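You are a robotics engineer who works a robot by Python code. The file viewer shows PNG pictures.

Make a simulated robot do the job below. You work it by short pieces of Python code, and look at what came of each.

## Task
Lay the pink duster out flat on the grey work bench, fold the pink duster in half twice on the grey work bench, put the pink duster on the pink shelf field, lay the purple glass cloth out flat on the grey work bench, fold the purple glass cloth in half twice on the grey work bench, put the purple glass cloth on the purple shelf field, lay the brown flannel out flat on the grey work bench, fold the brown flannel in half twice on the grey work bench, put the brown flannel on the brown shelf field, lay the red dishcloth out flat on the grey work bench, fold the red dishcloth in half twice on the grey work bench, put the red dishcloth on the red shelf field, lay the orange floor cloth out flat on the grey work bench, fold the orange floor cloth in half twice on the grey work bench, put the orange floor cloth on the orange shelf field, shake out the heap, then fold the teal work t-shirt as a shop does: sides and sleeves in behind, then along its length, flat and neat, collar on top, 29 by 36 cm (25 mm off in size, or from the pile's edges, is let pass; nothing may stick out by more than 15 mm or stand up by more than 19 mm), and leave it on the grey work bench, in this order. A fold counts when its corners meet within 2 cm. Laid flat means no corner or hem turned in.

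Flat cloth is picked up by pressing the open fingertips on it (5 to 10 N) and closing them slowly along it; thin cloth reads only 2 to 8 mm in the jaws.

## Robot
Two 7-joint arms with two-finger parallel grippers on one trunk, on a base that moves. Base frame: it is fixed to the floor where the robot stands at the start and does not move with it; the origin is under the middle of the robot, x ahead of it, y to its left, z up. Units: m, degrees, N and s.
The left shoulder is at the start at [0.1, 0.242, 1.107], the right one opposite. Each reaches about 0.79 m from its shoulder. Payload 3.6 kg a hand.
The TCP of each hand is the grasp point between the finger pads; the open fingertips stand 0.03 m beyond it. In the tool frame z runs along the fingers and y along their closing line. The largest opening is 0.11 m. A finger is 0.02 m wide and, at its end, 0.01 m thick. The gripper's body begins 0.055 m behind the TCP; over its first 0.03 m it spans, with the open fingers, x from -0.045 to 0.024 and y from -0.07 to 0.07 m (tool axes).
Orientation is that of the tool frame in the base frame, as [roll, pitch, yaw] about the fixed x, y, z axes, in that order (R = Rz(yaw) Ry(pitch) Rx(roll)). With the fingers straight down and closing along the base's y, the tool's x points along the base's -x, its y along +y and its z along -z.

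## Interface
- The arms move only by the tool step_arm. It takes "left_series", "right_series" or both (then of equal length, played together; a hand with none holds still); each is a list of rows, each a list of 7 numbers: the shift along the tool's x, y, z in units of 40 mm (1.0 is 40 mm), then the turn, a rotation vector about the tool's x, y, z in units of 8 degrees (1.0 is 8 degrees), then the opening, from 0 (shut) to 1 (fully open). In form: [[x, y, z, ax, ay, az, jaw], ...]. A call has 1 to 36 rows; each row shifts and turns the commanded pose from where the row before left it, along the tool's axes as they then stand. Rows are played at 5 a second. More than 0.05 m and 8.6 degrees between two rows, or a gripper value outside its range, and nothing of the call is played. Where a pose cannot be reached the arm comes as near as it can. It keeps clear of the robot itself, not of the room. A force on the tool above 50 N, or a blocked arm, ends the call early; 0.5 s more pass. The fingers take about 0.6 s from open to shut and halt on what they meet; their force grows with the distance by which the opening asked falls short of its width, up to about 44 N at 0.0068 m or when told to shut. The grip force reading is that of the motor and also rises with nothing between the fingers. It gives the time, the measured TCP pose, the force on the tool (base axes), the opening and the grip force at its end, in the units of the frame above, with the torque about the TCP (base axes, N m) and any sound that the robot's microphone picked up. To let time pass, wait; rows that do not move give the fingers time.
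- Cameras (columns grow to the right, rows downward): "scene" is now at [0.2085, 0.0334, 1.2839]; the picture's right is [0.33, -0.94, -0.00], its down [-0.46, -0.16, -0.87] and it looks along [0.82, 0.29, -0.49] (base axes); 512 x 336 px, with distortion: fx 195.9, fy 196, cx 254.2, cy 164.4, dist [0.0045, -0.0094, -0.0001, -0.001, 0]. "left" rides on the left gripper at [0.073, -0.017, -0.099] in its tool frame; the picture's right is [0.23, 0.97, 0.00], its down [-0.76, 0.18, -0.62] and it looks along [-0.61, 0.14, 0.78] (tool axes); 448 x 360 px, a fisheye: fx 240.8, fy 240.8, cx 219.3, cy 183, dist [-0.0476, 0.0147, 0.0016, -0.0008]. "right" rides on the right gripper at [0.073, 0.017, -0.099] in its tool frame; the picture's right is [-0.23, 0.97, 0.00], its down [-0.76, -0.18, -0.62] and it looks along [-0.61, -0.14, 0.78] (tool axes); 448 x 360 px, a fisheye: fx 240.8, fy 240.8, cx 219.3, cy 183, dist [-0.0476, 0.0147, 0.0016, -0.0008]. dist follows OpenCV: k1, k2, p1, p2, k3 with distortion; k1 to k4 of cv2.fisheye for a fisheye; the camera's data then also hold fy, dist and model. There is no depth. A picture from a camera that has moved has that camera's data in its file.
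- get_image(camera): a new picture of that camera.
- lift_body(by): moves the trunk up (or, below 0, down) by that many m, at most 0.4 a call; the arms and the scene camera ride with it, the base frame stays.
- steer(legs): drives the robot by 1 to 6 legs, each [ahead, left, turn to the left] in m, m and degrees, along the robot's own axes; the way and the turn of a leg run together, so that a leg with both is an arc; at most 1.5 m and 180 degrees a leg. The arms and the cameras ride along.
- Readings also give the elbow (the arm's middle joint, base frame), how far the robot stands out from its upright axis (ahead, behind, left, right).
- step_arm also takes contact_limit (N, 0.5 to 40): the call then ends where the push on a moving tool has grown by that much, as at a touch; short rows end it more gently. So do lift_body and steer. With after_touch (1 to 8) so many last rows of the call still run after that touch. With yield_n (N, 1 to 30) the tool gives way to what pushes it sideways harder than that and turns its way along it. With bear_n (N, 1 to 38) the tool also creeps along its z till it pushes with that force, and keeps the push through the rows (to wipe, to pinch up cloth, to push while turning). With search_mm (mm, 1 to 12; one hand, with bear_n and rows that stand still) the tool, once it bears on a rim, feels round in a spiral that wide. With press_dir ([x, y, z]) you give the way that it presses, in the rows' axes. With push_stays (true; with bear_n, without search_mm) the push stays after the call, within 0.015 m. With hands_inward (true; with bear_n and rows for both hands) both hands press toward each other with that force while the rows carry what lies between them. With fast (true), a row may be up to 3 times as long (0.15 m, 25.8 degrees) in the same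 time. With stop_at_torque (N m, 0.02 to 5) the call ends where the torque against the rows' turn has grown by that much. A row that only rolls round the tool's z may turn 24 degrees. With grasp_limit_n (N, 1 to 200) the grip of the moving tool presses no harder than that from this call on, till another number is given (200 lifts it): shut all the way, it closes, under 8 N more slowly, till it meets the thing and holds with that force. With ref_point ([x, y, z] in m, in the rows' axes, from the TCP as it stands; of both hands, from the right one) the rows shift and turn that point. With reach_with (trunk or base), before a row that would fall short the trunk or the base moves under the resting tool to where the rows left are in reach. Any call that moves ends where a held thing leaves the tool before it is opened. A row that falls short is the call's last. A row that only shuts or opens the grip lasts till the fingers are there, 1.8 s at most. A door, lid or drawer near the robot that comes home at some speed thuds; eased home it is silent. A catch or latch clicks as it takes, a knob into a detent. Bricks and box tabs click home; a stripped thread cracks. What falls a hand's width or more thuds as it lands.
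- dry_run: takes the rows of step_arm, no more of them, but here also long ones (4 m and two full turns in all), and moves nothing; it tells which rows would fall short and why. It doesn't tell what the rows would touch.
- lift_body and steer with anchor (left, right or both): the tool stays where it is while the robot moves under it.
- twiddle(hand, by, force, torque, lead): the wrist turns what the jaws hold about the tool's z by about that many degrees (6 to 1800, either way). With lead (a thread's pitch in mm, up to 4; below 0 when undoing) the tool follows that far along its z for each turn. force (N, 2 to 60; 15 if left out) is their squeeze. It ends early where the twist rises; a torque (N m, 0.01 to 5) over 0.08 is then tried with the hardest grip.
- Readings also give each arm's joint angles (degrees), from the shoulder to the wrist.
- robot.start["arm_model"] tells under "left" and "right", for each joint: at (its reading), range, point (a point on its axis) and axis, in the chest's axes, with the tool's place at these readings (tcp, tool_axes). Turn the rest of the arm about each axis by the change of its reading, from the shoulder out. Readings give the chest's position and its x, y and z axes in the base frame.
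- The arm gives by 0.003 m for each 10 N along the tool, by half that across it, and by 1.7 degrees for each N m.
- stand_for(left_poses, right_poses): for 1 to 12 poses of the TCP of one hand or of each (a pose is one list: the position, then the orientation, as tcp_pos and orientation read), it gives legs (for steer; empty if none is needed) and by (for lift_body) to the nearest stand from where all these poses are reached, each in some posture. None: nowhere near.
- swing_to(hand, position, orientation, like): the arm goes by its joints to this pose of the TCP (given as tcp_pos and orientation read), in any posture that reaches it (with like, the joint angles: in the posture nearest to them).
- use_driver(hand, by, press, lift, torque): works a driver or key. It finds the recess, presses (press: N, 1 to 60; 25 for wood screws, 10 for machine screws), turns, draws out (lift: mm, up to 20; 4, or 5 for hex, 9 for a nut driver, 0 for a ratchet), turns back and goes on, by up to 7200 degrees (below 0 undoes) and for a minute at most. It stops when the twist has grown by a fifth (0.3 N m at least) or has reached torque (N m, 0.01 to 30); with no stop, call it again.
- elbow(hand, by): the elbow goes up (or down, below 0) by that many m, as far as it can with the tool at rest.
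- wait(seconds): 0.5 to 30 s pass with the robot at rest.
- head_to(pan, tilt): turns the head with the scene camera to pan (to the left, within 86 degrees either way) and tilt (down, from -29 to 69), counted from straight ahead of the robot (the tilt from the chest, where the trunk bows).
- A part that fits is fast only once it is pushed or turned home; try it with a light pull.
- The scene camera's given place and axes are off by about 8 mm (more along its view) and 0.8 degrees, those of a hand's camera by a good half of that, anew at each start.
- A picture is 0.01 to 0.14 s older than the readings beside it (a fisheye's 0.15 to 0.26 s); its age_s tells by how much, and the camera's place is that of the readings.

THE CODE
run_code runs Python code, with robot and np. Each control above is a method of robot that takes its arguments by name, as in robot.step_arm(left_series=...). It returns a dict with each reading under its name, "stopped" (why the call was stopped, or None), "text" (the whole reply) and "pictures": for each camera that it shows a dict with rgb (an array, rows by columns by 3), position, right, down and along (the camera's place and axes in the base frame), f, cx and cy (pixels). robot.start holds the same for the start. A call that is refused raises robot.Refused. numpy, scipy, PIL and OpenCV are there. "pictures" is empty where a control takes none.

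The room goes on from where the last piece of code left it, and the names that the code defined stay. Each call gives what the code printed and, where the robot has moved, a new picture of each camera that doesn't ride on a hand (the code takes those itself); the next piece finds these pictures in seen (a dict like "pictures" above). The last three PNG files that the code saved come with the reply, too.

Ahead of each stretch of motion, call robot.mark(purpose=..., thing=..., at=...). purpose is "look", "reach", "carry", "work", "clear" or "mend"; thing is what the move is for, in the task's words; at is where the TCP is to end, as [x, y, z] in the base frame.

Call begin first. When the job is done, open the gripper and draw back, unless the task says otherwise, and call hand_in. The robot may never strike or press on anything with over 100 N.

Request:
begin()

```text
The code runs in /workdir/runs/start0.
clock: 0.0
left_tcp_pos: [0.2314, 0.1661, 1.1751]
left_orientation: [179.9, -0.1, -179.9]
left_force: [-1.0, 0.1, -0.6]
left_wrist_torque: [0.01, -0.02, 0.02]
left_grip_width: 0.1098
left_finger_force: 0.1
left_joint angles: [128.1, 35.4, -47.3, 131.5, -90.3, 145.2, -121.3]
left_elbow: [0.3319, 0.404, 1.2387]
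right_tcp_pos: [0.2801, -0.0592, 1.1478]
right_orientation: [179.9, -0.2, -180.0]
right_force: [-0.7, -0.3, -0.1]
right_wrist_torque: [-0.03, 0.01, -0.02]
right_grip_width: 0.1098
right_finger_force: 0.0
right_joint angles: [138.1, 22.7, -72.6, 121.2, -86.2, 119.1, -114.0]
right_elbow: [0.3415, -0.3334, 1.2869]
trunk travel left (down, up): [-0.224, 0.539]
robot x, y, heading: [0.0032, -0.0001, 0.0]
stands out: [0.414, 0.324, 0.48, 0.4]
chest position: [0.0819, -0.0005, 1.1099]
chest axes: [[0.9746, 0.0, -0.224], [0.0, 1.0, -0.0001], [0.224, 0.0001, 0.9746]]
head pan, tilt: [19.5, 29.2]
at 0 s; pictures: scene
```

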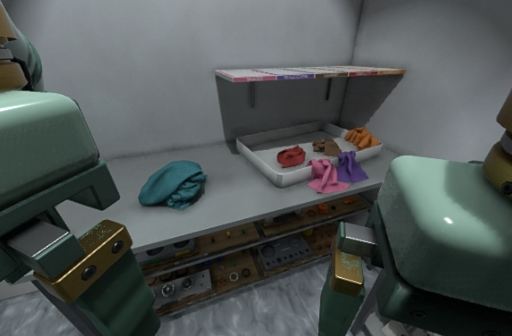

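```python
import numpy as np, cv2, json
from PIL import Image
st=robot.start
print(st.keys())
for k,v in st.items():
    if k not in('pictures','text'): print(k, v)
p=st['pictures']['scene']
print({k:v for k,v in p.items() if k!='rgb'})
im=Image.fromarray(p['rgb']).resize((1536,1008),Image.LANCZOS); im.save('s0.png')
```

```text
dict_keys(['stopped', 'text', 'clock', 'left_tcp_pos', 'left_orientation', 'left_force', 'left_wrist_torque', 'left_grip_width', 'left_finger_force', 'left_joint angles', 'left_elbow', 'right_tcp_pos', 'right_orientation', 'right_force', 'right_wrist_torque', 'right_grip_width', 'right_finger_force', 'right_joint angles', 'right_elbow', 'trunk travel left (down, up)', 'robot x, y, heading', 'stands out', 'chest position', 'chest axes', 'head pan, tilt', 'pictures', 'arm_model'])
stopped None
clock 0.0
left_tcp_pos [0.2314, 0.1661, 1.1751]
left_orientation [179.9, -0.1, -179.9]
left_force [-1.0, 0.1, -0.6]
left_wrist_torque [0.01, -0.02, 0.02]
left_grip_width 0.1098
left_finger_force 0.1
left_joint angles [128.1, 35.4, -47.3, 131.5, -90.3, 145.2, -121.3]
left_elbow [0.3319, 0.404, 1.2387]
right_tcp_pos [0.2801, -0.0592, 1.1478]
right_orientation [179.9, -0.2, -180.0]
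right_force [-0.7, -0.3, -0.1]
right_wrist_torque [-0.03, 0.01, -0.02]
right_grip_width 0.1098
right_finger_force 0.0
right_joint angles [138.1, 22.7, -72.6, 121.2, -86.2, 119.1, -114.0]
right_elbow [0.3415, -0.3334, 1.2869]
trunk travel left (down, up) [-0.224, 0.539]
robot x, y, heading [0.0032, -0.0001, 0.0]
stands out [0.414, 0.324, 0.48, 0.4]
chest position [0.0819, -0.0005, 1.1099]
chest axes [[0.9746, 0.0, -0.224], [0.0, 1.0, -0.0001], [0.224, 0.0001, 0.9746]]
head pan, tilt [19.5, 29.2]
arm_model {'left': {'at': [128.07, 35.4, -47.32, 131.53, -90.26, 145.19, -121.32], 'range': [[-66.0, 170.0], [-23.0, 147.0], [-147.0, 147.0], [2.0, 144.0], [-164.0, 164.0], [-164.0, 164.0], [-172.0, 172.0]], 'point': [[0.0194, 0.1736, 0.0002], [0.0194, 0.2417, 0.0002], [0.0794, 0.2959, 0.0473], [0.2171, 0.4049, 0.1803], [0.1846, 0.3292, 0.2309], [0.0891, 0.1662, 0.2823], [0.1014, 0.1662, 0.2287]], 'axis': [[0.0, -1.0, -0.0001], [-0.617, 0.0, 0.787], [-0.6415, -0.5793, -0.503], [0.7626, -0.5526, -0.3363], [0.4875, 0.8327, -0.2626], [0.6089, 0.4502, 0.6531], [-0.2236, -0.0006, 0.9747]], 'slides': [False, False, False, False, False, False, False], 'tcp': [0.1316, 0.1663, 0.0971], 'tool_axes': [[-0.9747, -0.0005, -0.2236], [-0.0007, 1.0, 0.0005], [0.2236, 0.0006, -0.9747]]}, 'right': {'at': [138.07, 22.69, -72.55, 121.21, -86.24, 119.13, -113.97], 'range': [[-66.0, 170.0], [-23.0, 147.0], [-147.0, 147.0], [2.0, 144.0], [-164.0, 164.0], [-164.0, 164.0], [-172.0, 172.0]], 'point': [[0.0194, -0.1737, 0.0002], [0.0194, -0.2418, 0.0002], [0.0771, -0.2779, 0.0644], [0.2123, -0.3365, 0.2282], [0.2004, -0.245, 0.2571], [0.1416, -0.0584, 0.2668], [0.1539, -0.0584, 0.2132]], 'axis': [[0.0, -1.0, -0.0001], [0.7443, 0.0, -0.6679], [0.6162, -0.3858, 0.6866], [-0.7873, -0.2766, 0.5511], [-0.2999, 0.9527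, 0.0497], [-0.6602, 0.3518, -0.6636], [0.2226, 0.0004, -0.9749]], 'slides': [False, False, False, False, False, False, False], 'tcp': [0.1839, -0.0583, 0.0816], 'tool_axes': [[-0.9749, -0.0002, -0.2226], [-0.0003, 1.0, 0.0004], [0.2226, 0.0004, -0.9749]]}}
{'position': array([0.2085, 0.0334, 1.2839]), 'right': array([ 3.339e-01, -9.426e-01, -1.000e-04]), 'down': array([-0.4609, -0.1632, -0.8723]), 'along': array([ 0.8222,  0.2913, -0.4889]), 'f': 195.9, 'cx': 254.2, 'cy': 164.4, 'fy': 196.0, 'dist': array([ 0.0045, -0.0094, -0.0001, -0.001 ,  0.    ]), 'model': 'radial', 'age_s': 0.08}
at 0 s; pictures: s0.png
```

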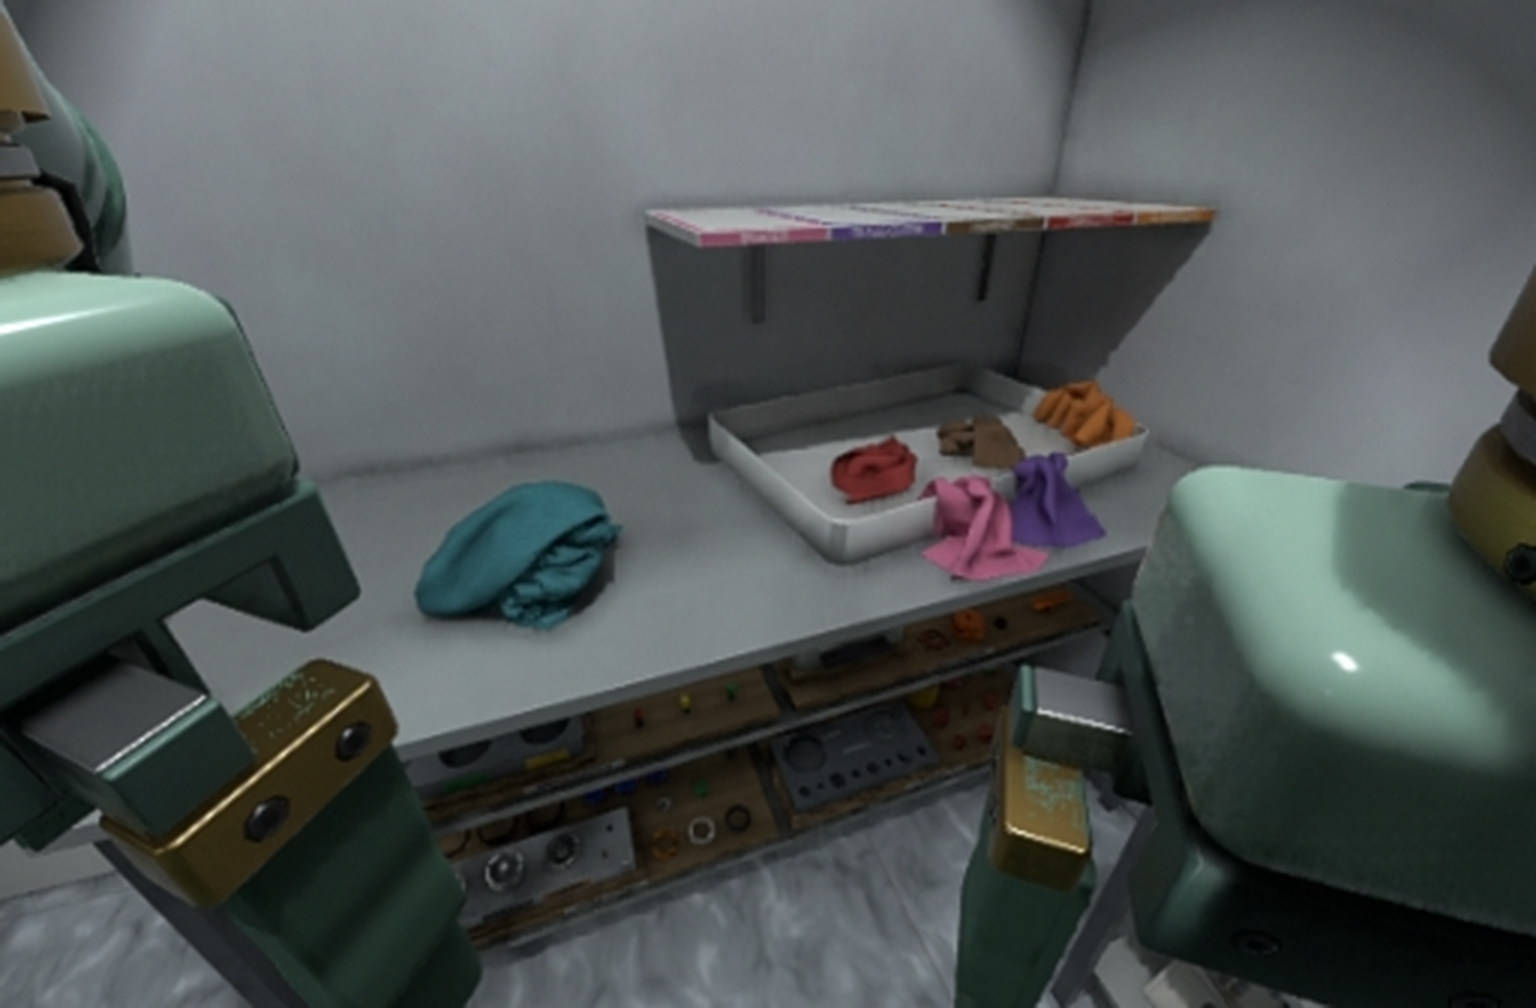

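```python
from scipy.spatial.transform import Rotation as Rot
from PIL import ImageDraw
def getpic(c):
    r=robot.get_image(camera=c)
    return r['pictures'][c]
def save(p,name,s=2.5,crop=None):
    a=p['rgb'] if isinstance(p,dict) else p
    im=Image.fromarray(a)
    if crop: im=im.crop(crop)
    im=im.resize((int(im.width*s),int(im.height*s)),Image.LANCZOS); im.save(name)
pl=getpic('left'); pr=getpic('right')
for p in (pl,pr): print({k:v for k,v in p.items() if k!='rgb'})
save(pl,'l.png',2); save(pr,'r.png',2)
print([m for m in dir(robot) if not m.startswith('_')])
```

```text
{'position': array([0.1579, 0.1487, 1.275 ]), 'right': array([-0.2264,  0.974 ,  0.0015]), 'down': array([0.7624, 0.1763, 0.6226]), 'along': array([ 0.6062,  0.1421, -0.7826]), 'f': 240.8, 'cx': 219.3, 'cy': 183.0, 'fy': 240.8, 'dist': array([-0.0476,  0.0147,  0.0016, -0.0008]), 'model': 'fisheye', 'age_s': 0.164}
{'position': array([ 0.2073, -0.0413,  1.2481]), 'right': array([2.263e-01, 9.741e-01, 6.000e-04]), 'down': array([ 0.7632, -0.1777,  0.6213]), 'along': array([ 0.6053, -0.1402, -0.7836]), 'f': 240.8, 'cx': 219.3, 'cy': 183.0, 'fy': 240.8, 'dist': array([-0.0476,  0.0147,  0.0016, -0.0008]), 'model': 'fisheye', 'age_s': 0.205}
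['Refused', 'start']
at 0 s; pictures: l.png, r.png
```

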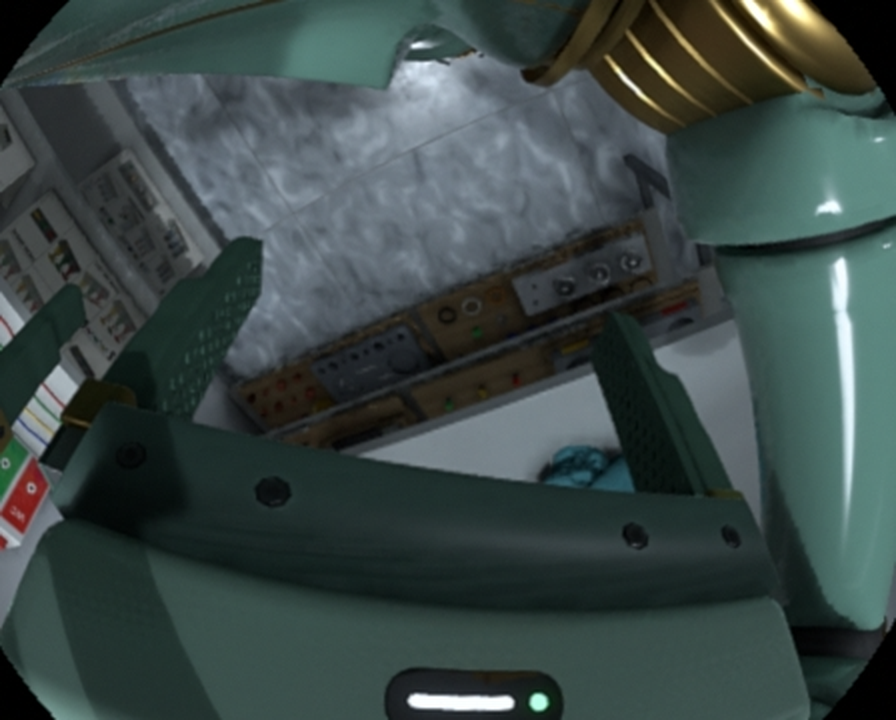

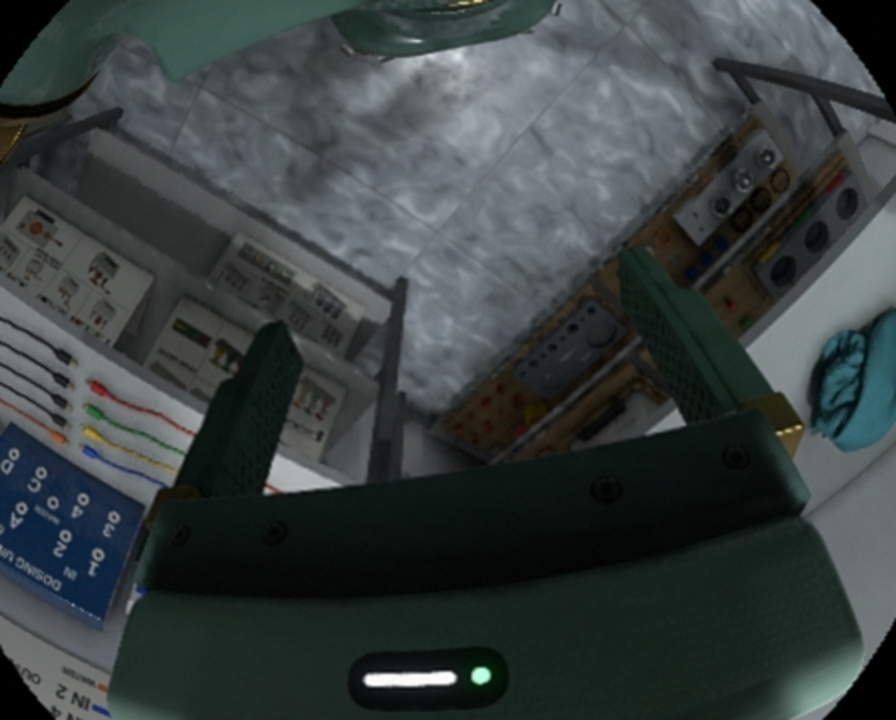

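```python
def ray(p,uv):
    uv=np.atleast_2d(np.array(uv,float))
    K=np.array([[p['f'],0,p['cx']],[0,p.get('fy',p['f']),p['cy']],[0,0,1.]])
    d=np.array(p['dist'],float)
    if p.get('model')=='fisheye':
        xd=(uv[:,0]-p['cx'])/p['f']; yd=(uv[:,1]-p['cy'])/p['fy']
        td=np.hypot(xd,yd); t=td.copy()
        for i in range(20):
            t2=t*t; f=t*(1+d[0]*t2+d[1]*t2**2+d[2]*t2**3+d[3]*t2**4)-td
            df=1+3*d[0]*t2+5*d[1]*t2**2+7*d[2]*t2**3+9*d[3]*t2**4
            t=t-f/df
        s=np.sin(t)/np.maximum(td,1e-9)
        c=np.stack([xd*s,yd*s,np.cos(t)],1)
    else:
        n=cv2.undistortPoints(uv.reshape(-1,1,2),K,d).reshape(-1,2)
        c=np.c_[n,np.ones(len(n))]
    R=np.stack([p['right'],p['down'],p['along']],1)
    w=c@R.T
    return w/np.linalg.norm(w,axis=1,keepdims=True)
def proj(p,X):
    X=np.atleast_2d(np.array(X,float))
    R=np.stack([p['right'],p['down'],p['along']],1)
    c=(X-p['position'])@R
    d=np.array(p['dist'],float)
    if p.get('model')=='fisheye':
        r=np.hypot(c[:,0],c[:,1]); t=np.arctan2(r,c[:,2]); t2=t*t
        td=t*(1+d[0]*t2+d[1]*t2**2+d[2]*t2**3+d[3]*t2**4)
        s=td/np.maximum(r,1e-9)
        uv=np.stack([p['cx']+p['f']*c[:,0]*s,p['cy']+p['fy']*c[:,1]*s],1)
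        uv[t>1.45]=-1e4
    else:
        z=np.maximum(c[:,2],1e-6); x=c[:,0]/z; y=c[:,1]/z; r2=x*x+y*y
        k=1+d[0]*r2+d[1]*r2**2+d[4]*r2**3
        xd=x*k+2*d[2]*x*y+d[3]*(r2+2*x*x); yd=y*k+d[2]*(r2+2*y*y)+2*d[3]*x*y
        uv=np.stack([p['cx']+p['f']*xd,p['cy']+p['fy']*yd],1)
        uv[(c[:,2]<=0.01)|(r2>3.2)]=-1e4
    return uv
def onz(p,uv,z):
    r=ray(p,uv); t=(z-p['position'][2])/r[:,2]
    return p['position']+r*t[:,None]
def tri(obs):
    A=np.zeros((3,3)); b=np.zeros(3)
    for p,uv in obs:
        r=ray(p,uv)[0]; M=np.eye(3)-np.outer(r,r); A+=M; b+=M@p['position']
    X=np.linalg.solve(A,b)
    return X,[float(np.linalg.norm(proj(p,X)[0]-np.array(uv))) for p,uv in obs]
ps=st['pictures']['scene']
def U(x,y,s): return ((x+.5)/s-.5,(y+.5)/s-.5)
for z in (0.65,0.7,0.75,0.8,0.85,0.9):
    a=onz(ps,[U(400,748,3),U(770,645,3),U(1140,545,3)],z)[:,:2]
    b=onz(pl,[U(370,454,2),U(580,378,2),U(730,318,2)],z)[:,:2]
    c=onz(pr,[U(755,343,2),U(890,198,2)],z)[:,:2]
    d=a[0]-a[-1]; d/=np.linalg.norm(d); n=np.array([d[1],-d[0]])
    print(z,np.degrees(np.arctan2(n[1],n[0])).round(1),(a@n).round(3),(b@n).round(3),(c@n).round(3))
print(onz(pr,[U(718,63,2),U(403,280,2),U(120,115,2)],0.0), onz(pl,[U(627,157,2)],0))
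```

```text
0.65 40.4 [0.795 0.798 0.795] [0.793 0.795 0.799] [0.845 0.84 ]
0.7 40.4 [0.746 0.749 0.746] [0.747 0.749 0.752] [0.785 0.781]
0.75 40.4 [0.698 0.7   0.698] [0.701 0.703 0.706] [0.725 0.721]
0.8 40.4 [0.649 0.652 0.649] [0.655 0.656 0.659] [0.666 0.662]
0.85 40.4 [0.601 0.603 0.601] [0.609 0.61  0.613] [0.606 0.603]
0.9 40.4 [0.552 0.554 0.552] [0.563 0.564 0.566] [0.546 0.544]
[[ 0.31055942  0.72033483  0.        ]
 [ 0.83212868 -0.29443902  0.        ]
 [ 0.04507499 -0.96131827  0.        ]] [[0.29965449 0.7219426  0.        ]]
at 0 s; pictures: none, as the robot has not moved
```

```python
TH=np.radians(40.4)
def RB(): return np.array([[np.cos(TH),-np.sin(TH),0],[np.sin(TH),np.cos(TH),0],[0,0,1]])
def b2w(X): return np.array(X,float)@RB().T
def w2b(X): return np.array(X,float)@RB()
ZT=0.835
def topview(p,name=None,xr=(0.5,1.4),yr=(-1.0,0.9),z=None,res=0.0015,grid=0.1,marks=None,gain=1.0,ret=False):
    # bench frame; up = +x, left = +y
    z=ZT if z is None else z
    xs=np.arange(xr[1],xr[0],-res); ys=np.arange(yr[1],yr[0],-res)
    Y,X=np.meshgrid(ys,xs)
    P=b2w(np.stack([X.ravel(),Y.ravel(),np.full(X.size,z)],1))
    uv=proj(p,P).astype(np.float32)
    out=cv2.remap(p['rgb'],uv[:,0].reshape(X.shape),uv[:,1].reshape(X.shape),cv2.INTER_CUBIC)
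    if ret: return out,xs,ys
    out=np.clip(out.astype(float)*gain,0,255).astype(np.uint8)
    im=Image.fromarray(out); d=ImageDraw.Draw(im,'RGBA')
    if grid:
        for x in np.arange(np.ceil(xr[0]/grid)*grid,xr[1],grid):
            r=(xr[1]-x)/res; d.line([(0,r),(im.width,r)],fill=(255,255,0,70)); d.text((2,r-11),'%.2f'%x,fill=(255,255,0,255))
        for y in np.arange(np.ceil(yr[0]/grid)*grid,yr[1],grid):
            c=(yr[1]-y)/res; d.line([(c,0),(c,im.height)],fill=(255,255,0,70)); d.text((c+2,2),'%.2f'%y,fill=(255,255,0,255))
    if marks is not None:
        for m in marks:
            c=(yr[1]-m[1])/res; r=(xr[1]-m[0])/res
            d.ellipse([c-3,r-3,c+3,r+3],outline=(0,255,0,255))
    if name: im.save(name)
    return im
topview(ps,'t.png',gain=1.3)
print(w2b([[0.31,0.72,0],[0.832,-0.294,0],[0.045,-0.961,0]]))
save(ps,'c.png',7,(200,50,420,210))
```

```text
[[ 0.7027232   0.34739041  0.        ]
 [ 0.44305262 -0.76312802  0.        ]
 [-0.588574   -0.76100371  0.        ]]
at 0 s; pictures: t.png, c.png
```

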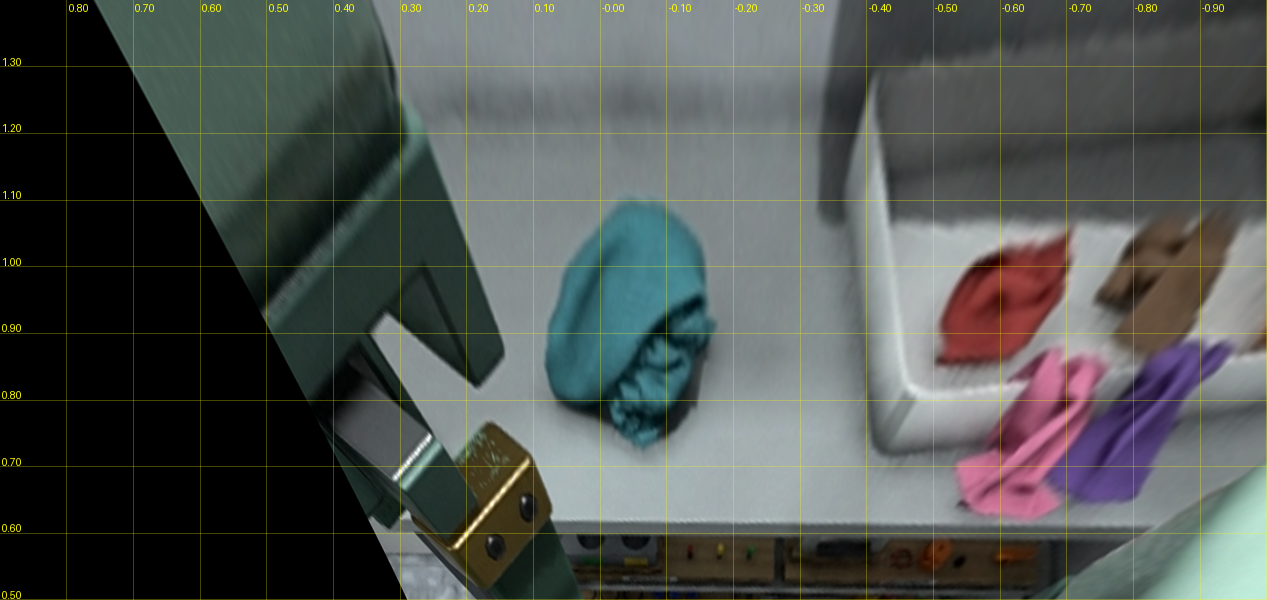

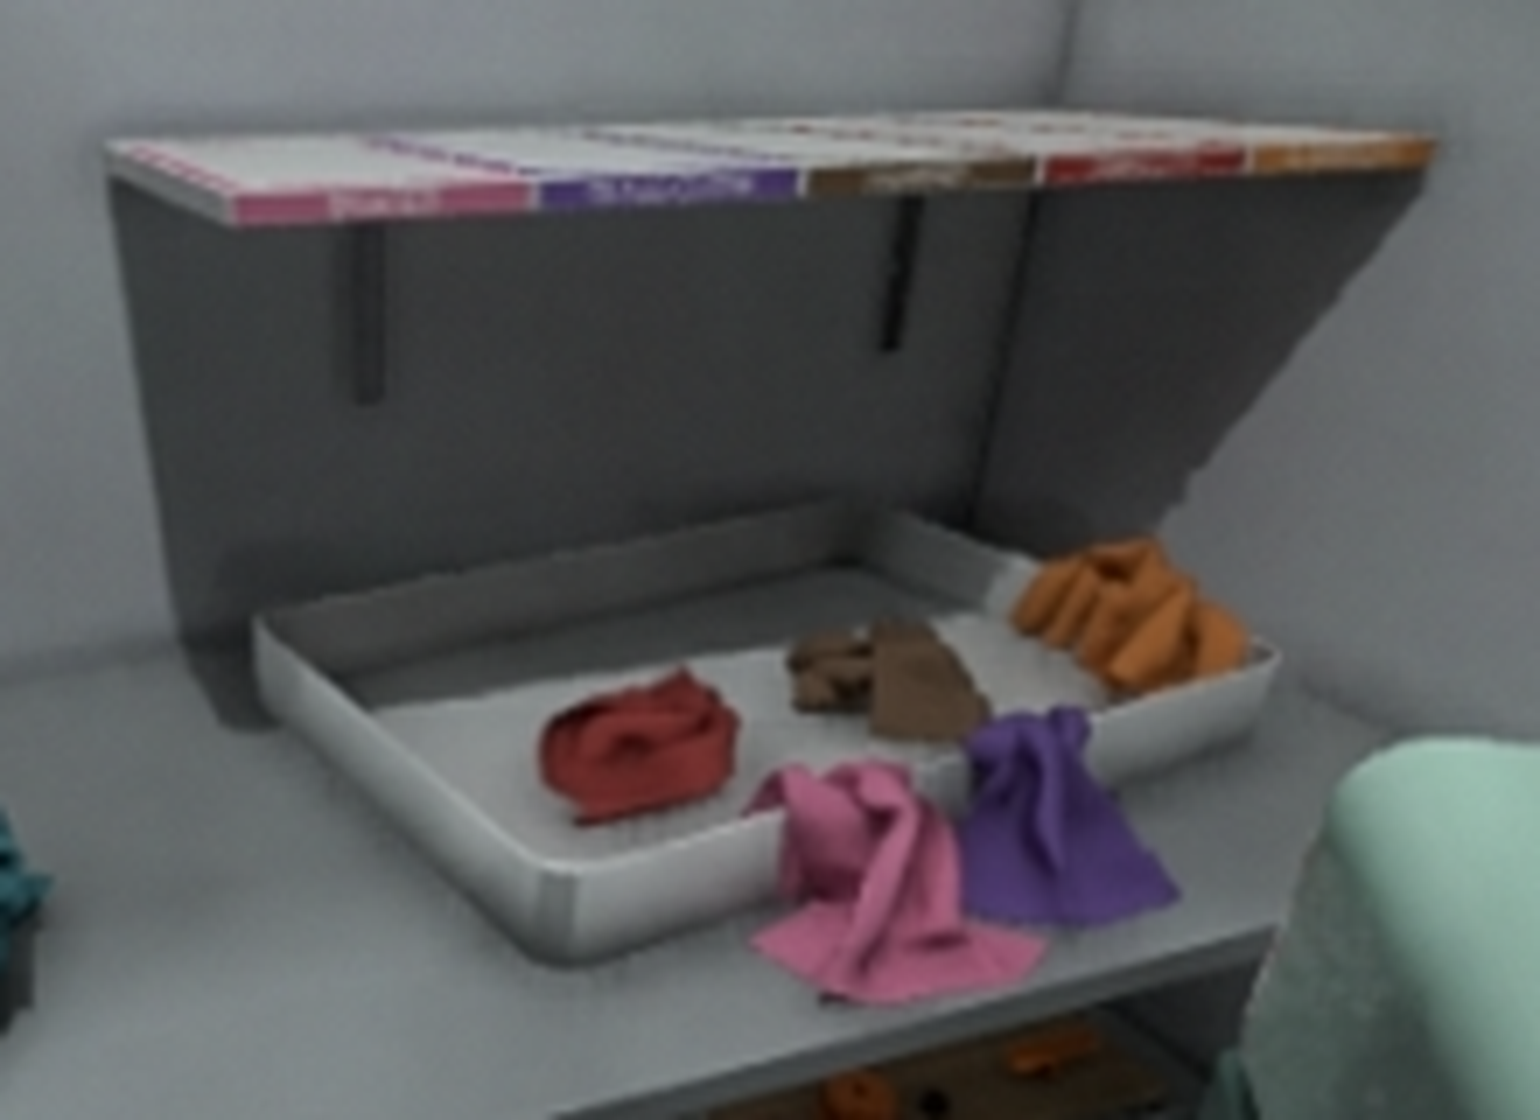

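```python
AM=st['arm_model']
def fk_chest(hand,q,full=False):
    m=AM[hand]; R=np.eye(3); t=np.zeros(3); pts=[];axs=[]
    for i in range(7):
        a=np.array(m['axis'][i]); a=a/np.linalg.norm(a); p=np.array(m['point'][i])
        pts.append(R@p+t); axs.append(R@a)
        Ri=Rot.from_rotvec(a*np.radians(q[i]-m['at'][i])).as_matrix()
        t=R@(p-Ri@p)+t; R=R@Ri
    pos=R@np.array(m['tcp'])+t; Rt=R@np.array(m['tool_axes']).T
    if full: return pos,Rt,np.array(pts),np.array(axs)
    return pos,Rt
def chest(r): return np.array(r['chest position']),np.array(r['chest axes']).T
c,Rc=chest(st)
for h in('left','right'):
    p,R=fk_chest(h,st[h+'_joint angles']); print(c+Rc@p,Rot.from_matrix(Rc@R).as_euler('xyz',degrees=True))
    p,R,pts,axs=fk_chest(h,[0]*7,True); print(p.round(3),R.round(2),pts.round(3),axs.round(2),sep='\n')
topview(pl,'tl.png',xr=(0.3,1.4),yr=(-0.6,0.9),gain=1.3)
topview(pr,'tr.png',xr=(-0.6,1.4),yr=(-1.4,0.9),gain=1.3,res=0.002)
```

```text
[0.23198809 0.16573279 1.17526614] [-1.79985882e+02  3.01488273e-02 -1.79921061e+02]
[ 0.02   0.242 -0.79 ]
[[-1. -0.  0.]
 [ 0.  1. -0.]
 [-0. -0. -1.]]
[[ 0.019  0.174  0.   ]
 [ 0.019  0.242  0.   ]
 [ 0.019  0.242 -0.093]
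 [ 0.049  0.242 -0.312]
 [ 0.02   0.242 -0.404]
 [ 0.02   0.242 -0.6  ]
 [ 0.02   0.242 -0.655]]
[[ 0.   -1.   -0.  ]
 [ 1.    0.    0.  ]
 [-0.   -0.    1.  ]
 [ 0.   -1.   -0.  ]
 [-0.    0.    1.  ]
 [-0.   -0.87  0.5 ]
 [-0.    0.    1.  ]]
[ 0.27944732 -0.05881211  1.14820503] [ 1.79994023e+02 -1.01632934e-01 -1.79980131e+02]
[ 0.02  -0.242 -0.79 ]
[[-1. -0.  0.]
 [-0.  1.  0.]
 [-0.  0. -1.]]
[[ 0.019 -0.174  0.   ]
 [ 0.019 -0.242  0.   ]
 [ 0.019 -0.242 -0.093]
 [ 0.049 -0.242 -0.312]
 [ 0.019 -0.242 -0.404]
 [ 0.02  -0.242 -0.6  ]
 [ 0.02  -0.242 -0.655]]
[[ 0.   -1.   -0.  ]
 [-1.   -0.   -0.  ]
 [ 0.    0.   -1.  ]
 [ 0.   -1.   -0.  ]
 [ 0.    0.   -1.  ]
 [ 0.   -0.87 -0.5 ]
 [ 0.    0.   -1.  ]]
at 0 s; pictures: tl.png, tr.png
```

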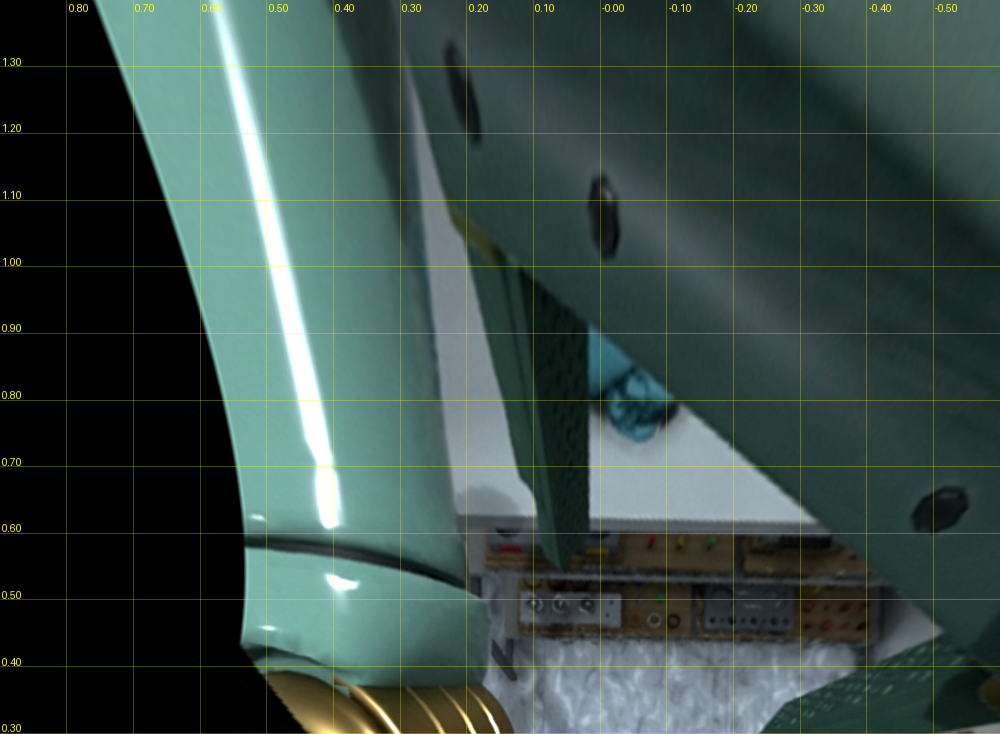

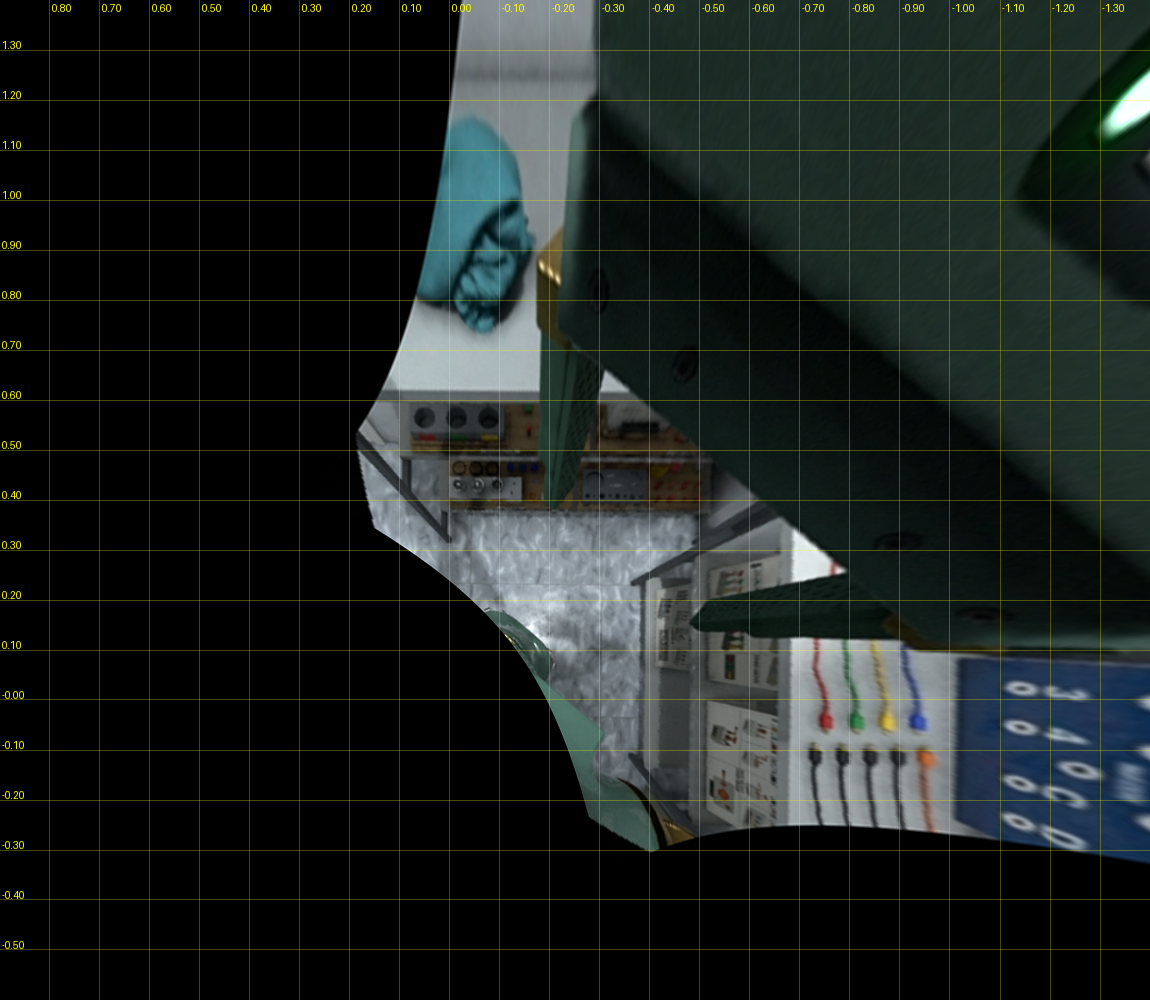

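```python
def onx(p,uv,xb):
    r=w2b(ray(p,uv)); o=w2b(p['position']); t=(xb-o[0])/r[:,0]
    return o+r*t[:,None]
def C(x,y,s=7,o=(200,50)): return ((x+.5)/s-.5+o[0],(y+.5)/s-.5+o[1])
for xb in(1.22,1.25,1.28):
    a=onx(ps,[C(105,145)],xb)[0]; print(a)
    print(w2b(onz(ps,[C(232,197),C(535,181),C(803,168),C(1040,156),C(1250,147),C(1440,138)],a[2])).round(3))
print(w2b(onz(ps,[C(560,965),C(1270,740),C(265,715)],ZT)).round(3))
for z in(0.88,0.9,0.92):print(w2b(onz(ps,[C(545,868),C(1280,655),C(255,615),C(860,500)],z)).round(3))
print(w2b(onz(ps,[C(750,942),C(825,1000),C(975,1000),C(1048,940),C(1180,900),C(1060,925)],ZT)).round(3))
print(w2b(onz(ps,[C(640,760),C(880,700),C(1150,650)],ZT+.03)).round(3))
print(w2b(ps['position']))
```

```text
[ 1.22       -0.30349251  1.21765554]
[[ 0.857 -0.293  1.218]
 [ 0.879 -0.461  1.218]
 [ 0.898 -0.64   1.218]
 [ 0.922 -0.836  1.218]
 [ 0.939 -1.037  1.218]
 [ 0.969 -1.271  1.218]]
[ 1.25       -0.30908505  1.21574385]
[[ 0.876 -0.298  1.216]
 [ 0.899 -0.471  1.216]
 [ 0.918 -0.656  1.216]
 [ 0.943 -0.857  1.216]
 [ 0.961 -1.064  1.216]
 [ 0.992 -1.304  1.216]]
[ 1.28       -0.31467759  1.21383217]
[[ 0.896 -0.303  1.214]
 [ 0.92  -0.482  1.214]
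 [ 0.939 -0.671  1.214]
 [ 0.964 -0.878  1.214]
 [ 0.982 -1.09   1.214]
 [ 1.015 -1.338  1.214]]
[[ 0.723 -0.422  0.835]
 [ 0.786 -1.036  0.835]
 [ 1.089 -0.361  0.835]]
[[ 0.753 -0.425  0.88 ]
 [ 0.826 -1.075  0.88 ]
 [ 1.178 -0.382  0.88 ]
 [ 1.262 -1.032  0.88 ]]
[[ 0.725 -0.41   0.9  ]
 [ 0.794 -1.027  0.9  ]
 [ 1.128 -0.368  0.9  ]
 [ 1.208 -0.986  0.9  ]]
[[ 0.696 -0.394  0.92 ]
 [ 0.762 -0.98   0.92 ]
 [ 1.079 -0.355  0.92 ]
 [ 1.155 -0.941  0.92 ]]
[[ 0.704 -0.533  0.835]
 [ 0.644 -0.54   0.835]
 [ 0.616 -0.614  0.835]
 [ 0.645 -0.693  0.835]
 [ 0.65  -0.797  0.835]
 [ 0.655 -0.711  0.835]]
[[ 0.873 -0.557  0.865]
 [ 0.894 -0.767  0.865]
 [ 0.894 -1.025  0.865]]
[ 0.18042794 -0.10969762  1.2839    ]
at 0 s; pictures: none, as the robot has not moved
```

```python
from scipy.spatial.transform import Slerp
from scipy.interpolate import PchipInterpolator
S={'r':st,'jaw':{'left':1.0,'right':1.0},'pics':{}}
R0=np.diag([-1.,1,-1])
def ori(yaw=0,tilt=0,roll=0):
    # bench frame; yaw: heading of the hand, tilt: fingers lean forward, roll: fingers lean to the left
    return Rot.from_euler('z',yaw,degrees=True).as_matrix()@Rot.from_euler('y',-tilt,degrees=True).as_matrix()@Rot.from_euler('x',roll,degrees=True).as_matrix()@R0
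def unori(R):
    a=Rot.from_matrix(R@R0.T).as_euler('ZYX',degrees=True); return np.array([a[0],-a[1],a[2]])
def cur(h,r=None):
    r=r or S['r']
    return w2b(r[h+'_tcp_pos']),RB().T@Rot.from_euler('xyz',r[h+'_orientation'],degrees=True).as_matrix()
def upd(r):
    if 'left_tcp_pos' in r: S['r']=r
    S['pics']=r.get('pictures',{})
    return r
def show(r=None):
    r=r or S['r']
    print('t',r['clock'],'stopped:',r['stopped'])
    for h in('left','right'):
        p,R=cur(h,r); print(' ',h,p.round(4),unori(R).round(1),'F',w2b(r[h+'_force']).round(1),'w',r[h+'_grip_width'],'g',r[h+'_finger_force'],'q',np.round(r[h+'_joint angles']).astype(int).tolist())
    b=r['robot x, y, heading']; print('  base',w2b([b[0],b[1],0])[:2].round(3),round(b[2]-np.degrees(TH),1),'chest',w2b(r['chest position']).round(3),'bow',np.degrees(np.arcsin(-r['chest axes'][0][2])).round(1),'trunk',r['trunk travel left (down, up)'])
    for l in r['text'].split('\n'):
        if any(k in l.lower() for k in('sound','short','heard','thud','left the','slip','note')): print('  !',l)
def dense(h,wps,start=None,step=0.04,ang=7.5,smooth=True):
    # wps: list of (pos,R or None,jaw or None); returns dense arrays along a smooth path
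    p0,Rr=start if start else cur(h); j=S['jaw'][h]
    P=[np.array(p0)];Rs=[Rr];J=[j]
    for w in wps:
        P.append(np.array(w[0],float) if w[0] is not None else P[-1]); Rs.append(w[1] if len(w)>1 and w[1] is not None else Rs[-1]); J.append(w[2] if len(w)>2 and w[2] is not None else J[-1])
    T=[0]
    for i in range(1,len(P)):
        T.append(T[-1]+max(np.linalg.norm(P[i]-P[i-1])/step,np.degrees(Rot.from_matrix(Rs[i-1].T@Rs[i]).magnitude())/ang,0.3))
    return np.array(T),np.array(P),Rs,np.array(J)
def sample(d,T,n,smooth=True,ease=True):
    _,P,Rs,J=d
    s=np.arange(1,n+1)/n
    if ease and n>=4: s=s-0.45*np.sin(2*np.pi*s)/(2*np.pi)*min(1,6/n)
    t=np.clip(s*T[-1],0,T[-1])
    if smooth and len(T)>2: Pp=PchipInterpolator(T,P)(t)
    else: Pp=np.stack([np.interp(t,T,P[:,k]) for k in range(3)],1)
    Rp=Slerp(T,Rot.from_matrix(np.array(Rs)))(t).as_matrix()
    return list(zip(Pp,Rp,np.interp(t,T,J)))
def torows(start,poses):
    p,R=start; rows=[]
    for (p1,R1,j) in poses:
        rows.append([*map(float,(R.T@(p1-p))/0.04),*map(float,np.degrees(Rot.from_matrix(R.T@R1).as_rotvec())/8),float(np.clip(j,0,1))]); p,R=p1,R1
    return rows
def plan(L=None,R=None,step=0.04,ang=7.5,smooth=True,n=None,hold=0,fast=False):
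    W={h:w for h,w in(('left',L),('right',R)) if w}
    D={h:dense(h,w,step=step,ang=ang) for h,w in W.items()}
    Ts={h:D[h][0] for h in D}
    if len(D)==2 and len(Ts['left'])==len(Ts['right']):
        T=np.r_[0,np.cumsum(np.maximum(np.diff(Ts['left']),np.diff(Ts['right'])))]; Ts={h:T for h in D}
    n=n or max(1,int(np.ceil(max(T[-1] for T in Ts.values()))))
    k=3 if fast else 1
    while True:
        rows={h:torows(cur(h),sample(D[h],Ts[h],n,smooth)) for h in D}
        a=np.concatenate([np.array(v) for v in rows.values()])
        if np.linalg.norm(a[:,:3],axis=1).max()<1.24*k and np.linalg.norm(a[:,3:6],axis=1).max()<1.07*k: break
        n+=1
    for h in rows: rows[h]+=[[0,0,0,0,0,0,rows[h][-1][6]]]*hold
    return rows
def play(rows,quiet=False,**kw):
    n=len(next(iter(rows.values()))); k=int(np.ceil(n/36)); m=int(np.ceil(n/k))
    for i in range(0,n,m):
        r=upd(robot.step_arm(**{h+'_series':v[i:i+m] for h,v in rows.items()},**kw))
        for h,v in rows.items(): S['jaw'][h]=v[i:i+m][-1][6]
        if r['stopped']: break
    if not quiet or r['stopped']: show(r)
    return r
def dry(rows):
    n=len(next(iter(rows.values())))
    if n>36:
        # merge rows pairwise
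        def merge(v):
            out=[]
            for i in range(0,len(v),2):
                if i+1>=len(v): out.append(v[i]); break
                a,b=np.array(v[i]),np.array(v[i+1]); Ra=Rot.from_rotvec(np.radians(a[3:6]*8)); Rb=Rot.from_rotvec(np.radians(b[3:6]*8))
                out.append([*map(float,a[:3]+Ra.apply(b[:3])),*map(float,np.degrees((Ra*Rb).as_rotvec())/8),float(b[6])])
            return out
        return dry({h:merge(v) for h,v in rows.items()})
    r=robot.dry_run(**{h+'_series':v for h,v in rows.items()})
    return r['text']
def mark(purpose,thing,at): robot.mark(purpose=purpose,thing=thing,at=[float(x) for x in b2w(at)])
rows=plan(L=[(w2b([0.33,0.30,1.07]),ori(-40.4),1.0)],R=[(w2b([0.33,-0.27,1.07]),ori(-40.4),1.0)])
print(len(rows['left']),dry(rows))
```

```text
7 every row is in reach
at 0 s; pictures: scene
```

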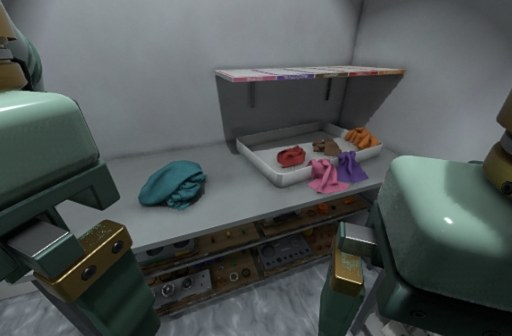

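```python
mark('look','grey work bench',w2b([0.33,-0.27,1.07]))
r=play(rows); print(r['text']); print(r['pictures'].keys())
ps1=getpic('scene'); save(ps1,'s.png',3); topview(ps1,'t.png',gain=1.3,xr=(0.4,1.4),yr=(-1.3,0.7))
```

```text
t 2.5 stopped: None
  left [0.4452 0.0148 1.0713] [-40.3  -0.1   0.1] F [-0.5  0.3 -0.3] w 0.1098 g 0.0 q [122, 75, -73, 135, -116, 142, -169]
  right [ 0.0758 -0.4185  1.0716] [-40.4  -0.2   0.1] F [-0.2 -0.4 -0.3] w 0.1098 g 0.0 q [135, 69, -87, 136, -105, 130, -156]
  base [ 0.002 -0.002] -40.4 chest [ 0.063 -0.053  1.109] bow 13.1 trunk [-0.224, 0.539]
clock: 2.5
left_tcp_pos: [0.3295, 0.2998, 1.0713]
left_orientation: [179.9, -0.1, -179.9]
left_force: [-0.6, -0.1, -0.3]
left_wrist_torque: [0.01, -0.01, 0.0]
left_grip_width: 0.1098
left_finger_force: 0.0
left_joint angles: [121.9, 74.6, -73.0, 135.4, -115.6, 142.4, -168.7]
left_elbow: [0.2017, 0.535, 1.1504]
right_tcp_pos: [0.329, -0.2696, 1.0716]
right_orientation: [179.9, -0.2, -180.0]
right_force: [0.1, -0.4, -0.3]
right_wrist_torque: [-0.01, 0.02, 0.04]
right_grip_width: 0.1098
right_finger_force: 0.0
right_joint angles: [134.8, 69.3, -87.0, 136.4, -105.0, 130.4, -155.9]
right_elbow: [0.217, -0.523, 1.18]
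left joints allow a turn about the tool's z of: [0.0, -350.0]
right joints allow a turn about the tool's z of: [340.0, -10.0]
trunk travel left (down, up): [-0.224, 0.539]
robot x, y, heading: [0.0032, -0.0001, 0.0]
stands out: [0.384, 0.324, 0.602, 0.585]
chest position: [0.0825, 0.0004, 1.1086]
chest axes: [[0.9741, 0.0, -0.2259], [0.0, 1.0, 0.0], [0.2259, 0.0, 0.9741]]
head pan, tilt: [19.5, 29.2]
dict_keys([])
at 2 s; pictures: scene, s.png, t.png
```

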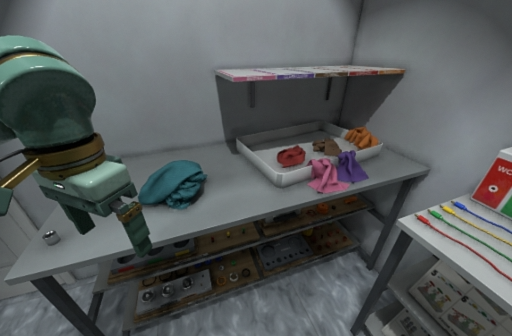

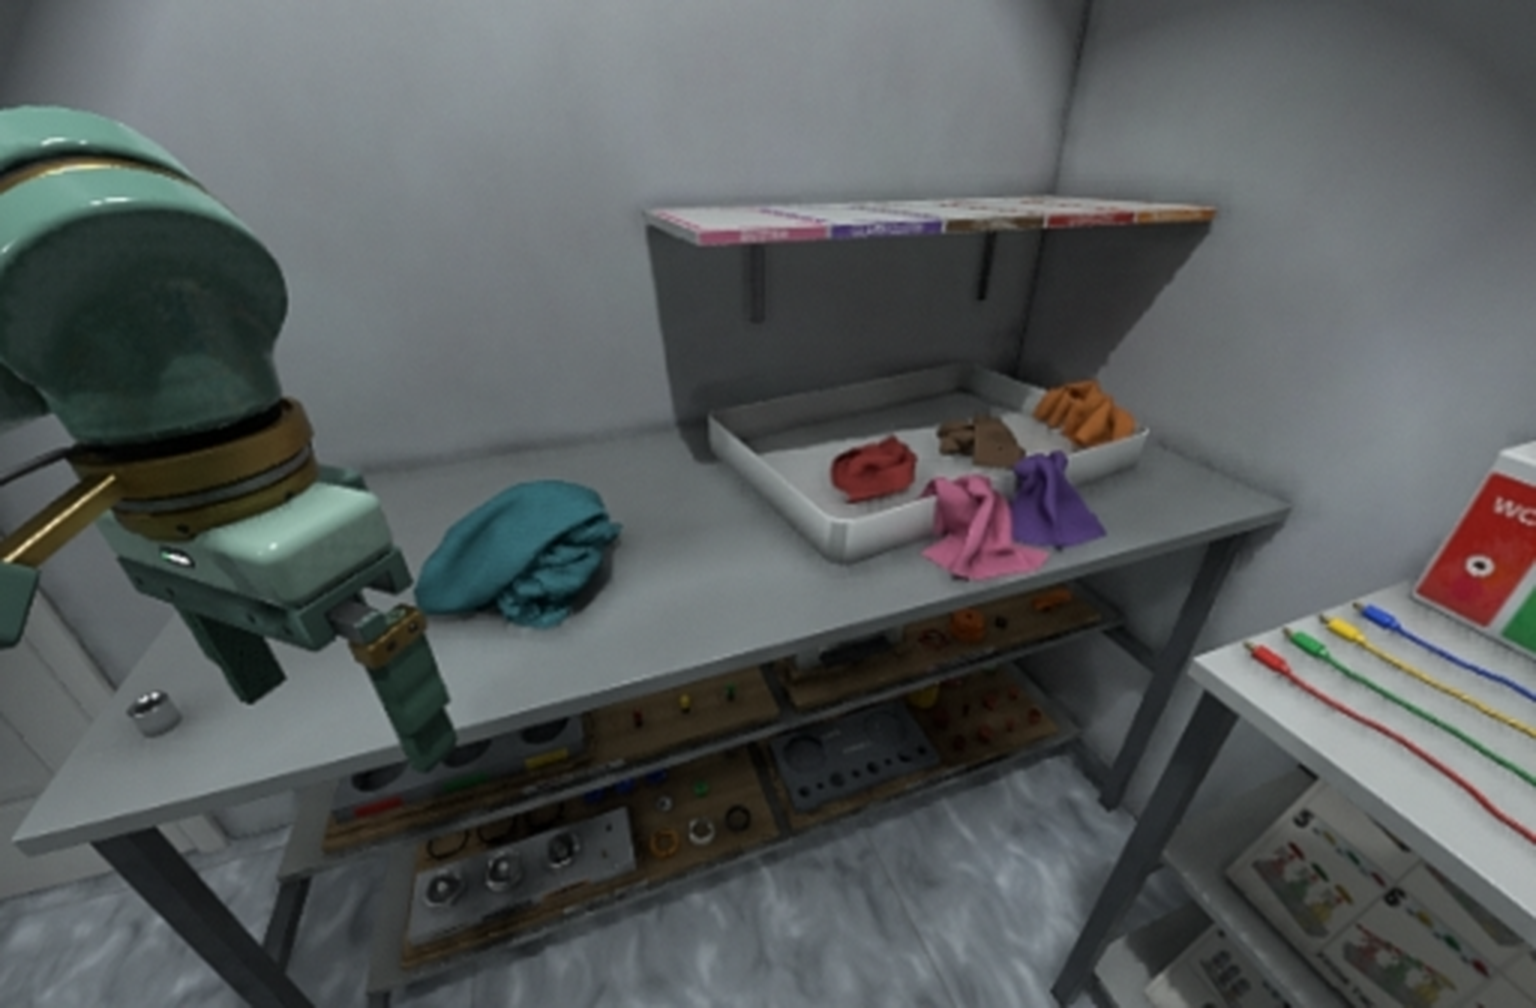

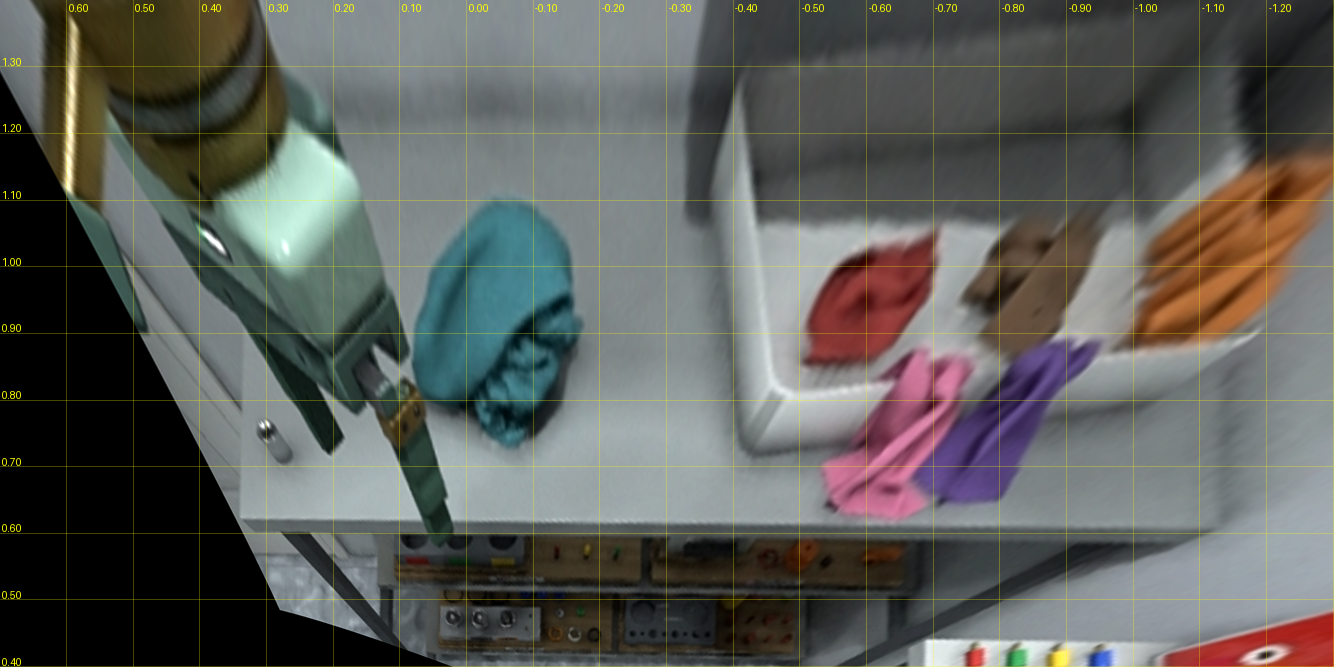

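```python
mark('reach','pink duster',[0.57,-0.47,1.07])
r=upd(robot.steer(legs=[[0.30,-0.09,40.4]])); show(); print(r['text'][-700:]); print(r['pictures'].keys())
```

```text
t 6.4 stopped: None
  left [0.5663 0.125  1.07  ] [ 0.7 -0.1 -0. ] F [ 0.3 -0.7  0.3] w 0.1098 g 0.1 q [122, 75, -73, 135, -116, 142, -169]
  right [ 0.5727 -0.4449  1.0711] [ 0.8 -0.2  0.1] F [-0.8 -0.8  0.3] w 0.1098 g 0.0 q [135, 69, -87, 136, -105, 130, -156]
  base [ 0.243 -0.178] 0.9 chest [ 0.325 -0.179  1.109] bow 13.1 trunk [-0.223, 0.541]
ft_joint angles: [121.9, 74.6, -73.0, 135.4, -115.6, 142.3, -168.7]
left_elbow: [0.1002, 0.5556, 1.149]
right_tcp_pos: [0.7245, 0.0324, 1.0711]
right_orientation: [179.9, -0.2, -138.8]
right_force: [-0.1, -1.1, 0.3]
right_wrist_torque: [0.0, 0.03, 0.02]
right_grip_width: 0.1098
right_finger_force: 0.0
right_joint angles: [134.8, 69.2, -87.0, 136.4, -105.0, 130.4, -155.9]
right_elbow: [0.8056, -0.2308, 1.18]
trunk travel left (down, up): [-0.223, 0.541]
robot x, y, heading: [0.3007, 0.022, 41.3]
stands out: [0.384, 0.313, 0.602, 0.585]
chest position: [0.363, 0.0743, 1.109]
chest axes: [[0.7334, 0.641, -0.2263], [-0.6581, 0.753, -0.0002], [0.1703, 0.1491, 0.9741]]
head pan, tilt: [19.5, 29.2]
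dict_keys([])
at 6 s; pictures: scene
```

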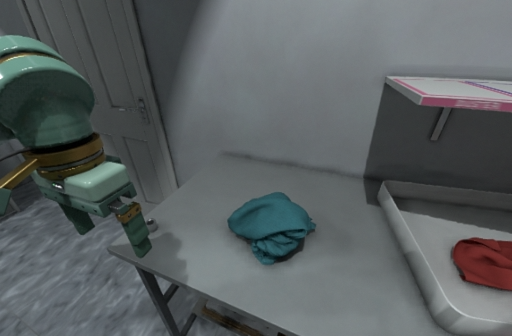

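```python
ps2=seen['scene']
mark('look','pink duster',cur('right')[0])
r=upd(robot.head_to(pan=-15,tilt=40)); 
ps3=getpic('scene'); save(ps3,'s.png',3); topview(ps3,'t.png',gain=1.3,xr=(0.4,1.4),yr=(-1.3,0.5))
print(w2b(ps3['position']),w2b(ps3['along']))
```

```text
[ 0.44665386 -0.20128371  1.2638    ] [ 0.74137287 -0.18764454 -0.6443    ]
at 8 s; pictures: scene, s.png, t.png
```

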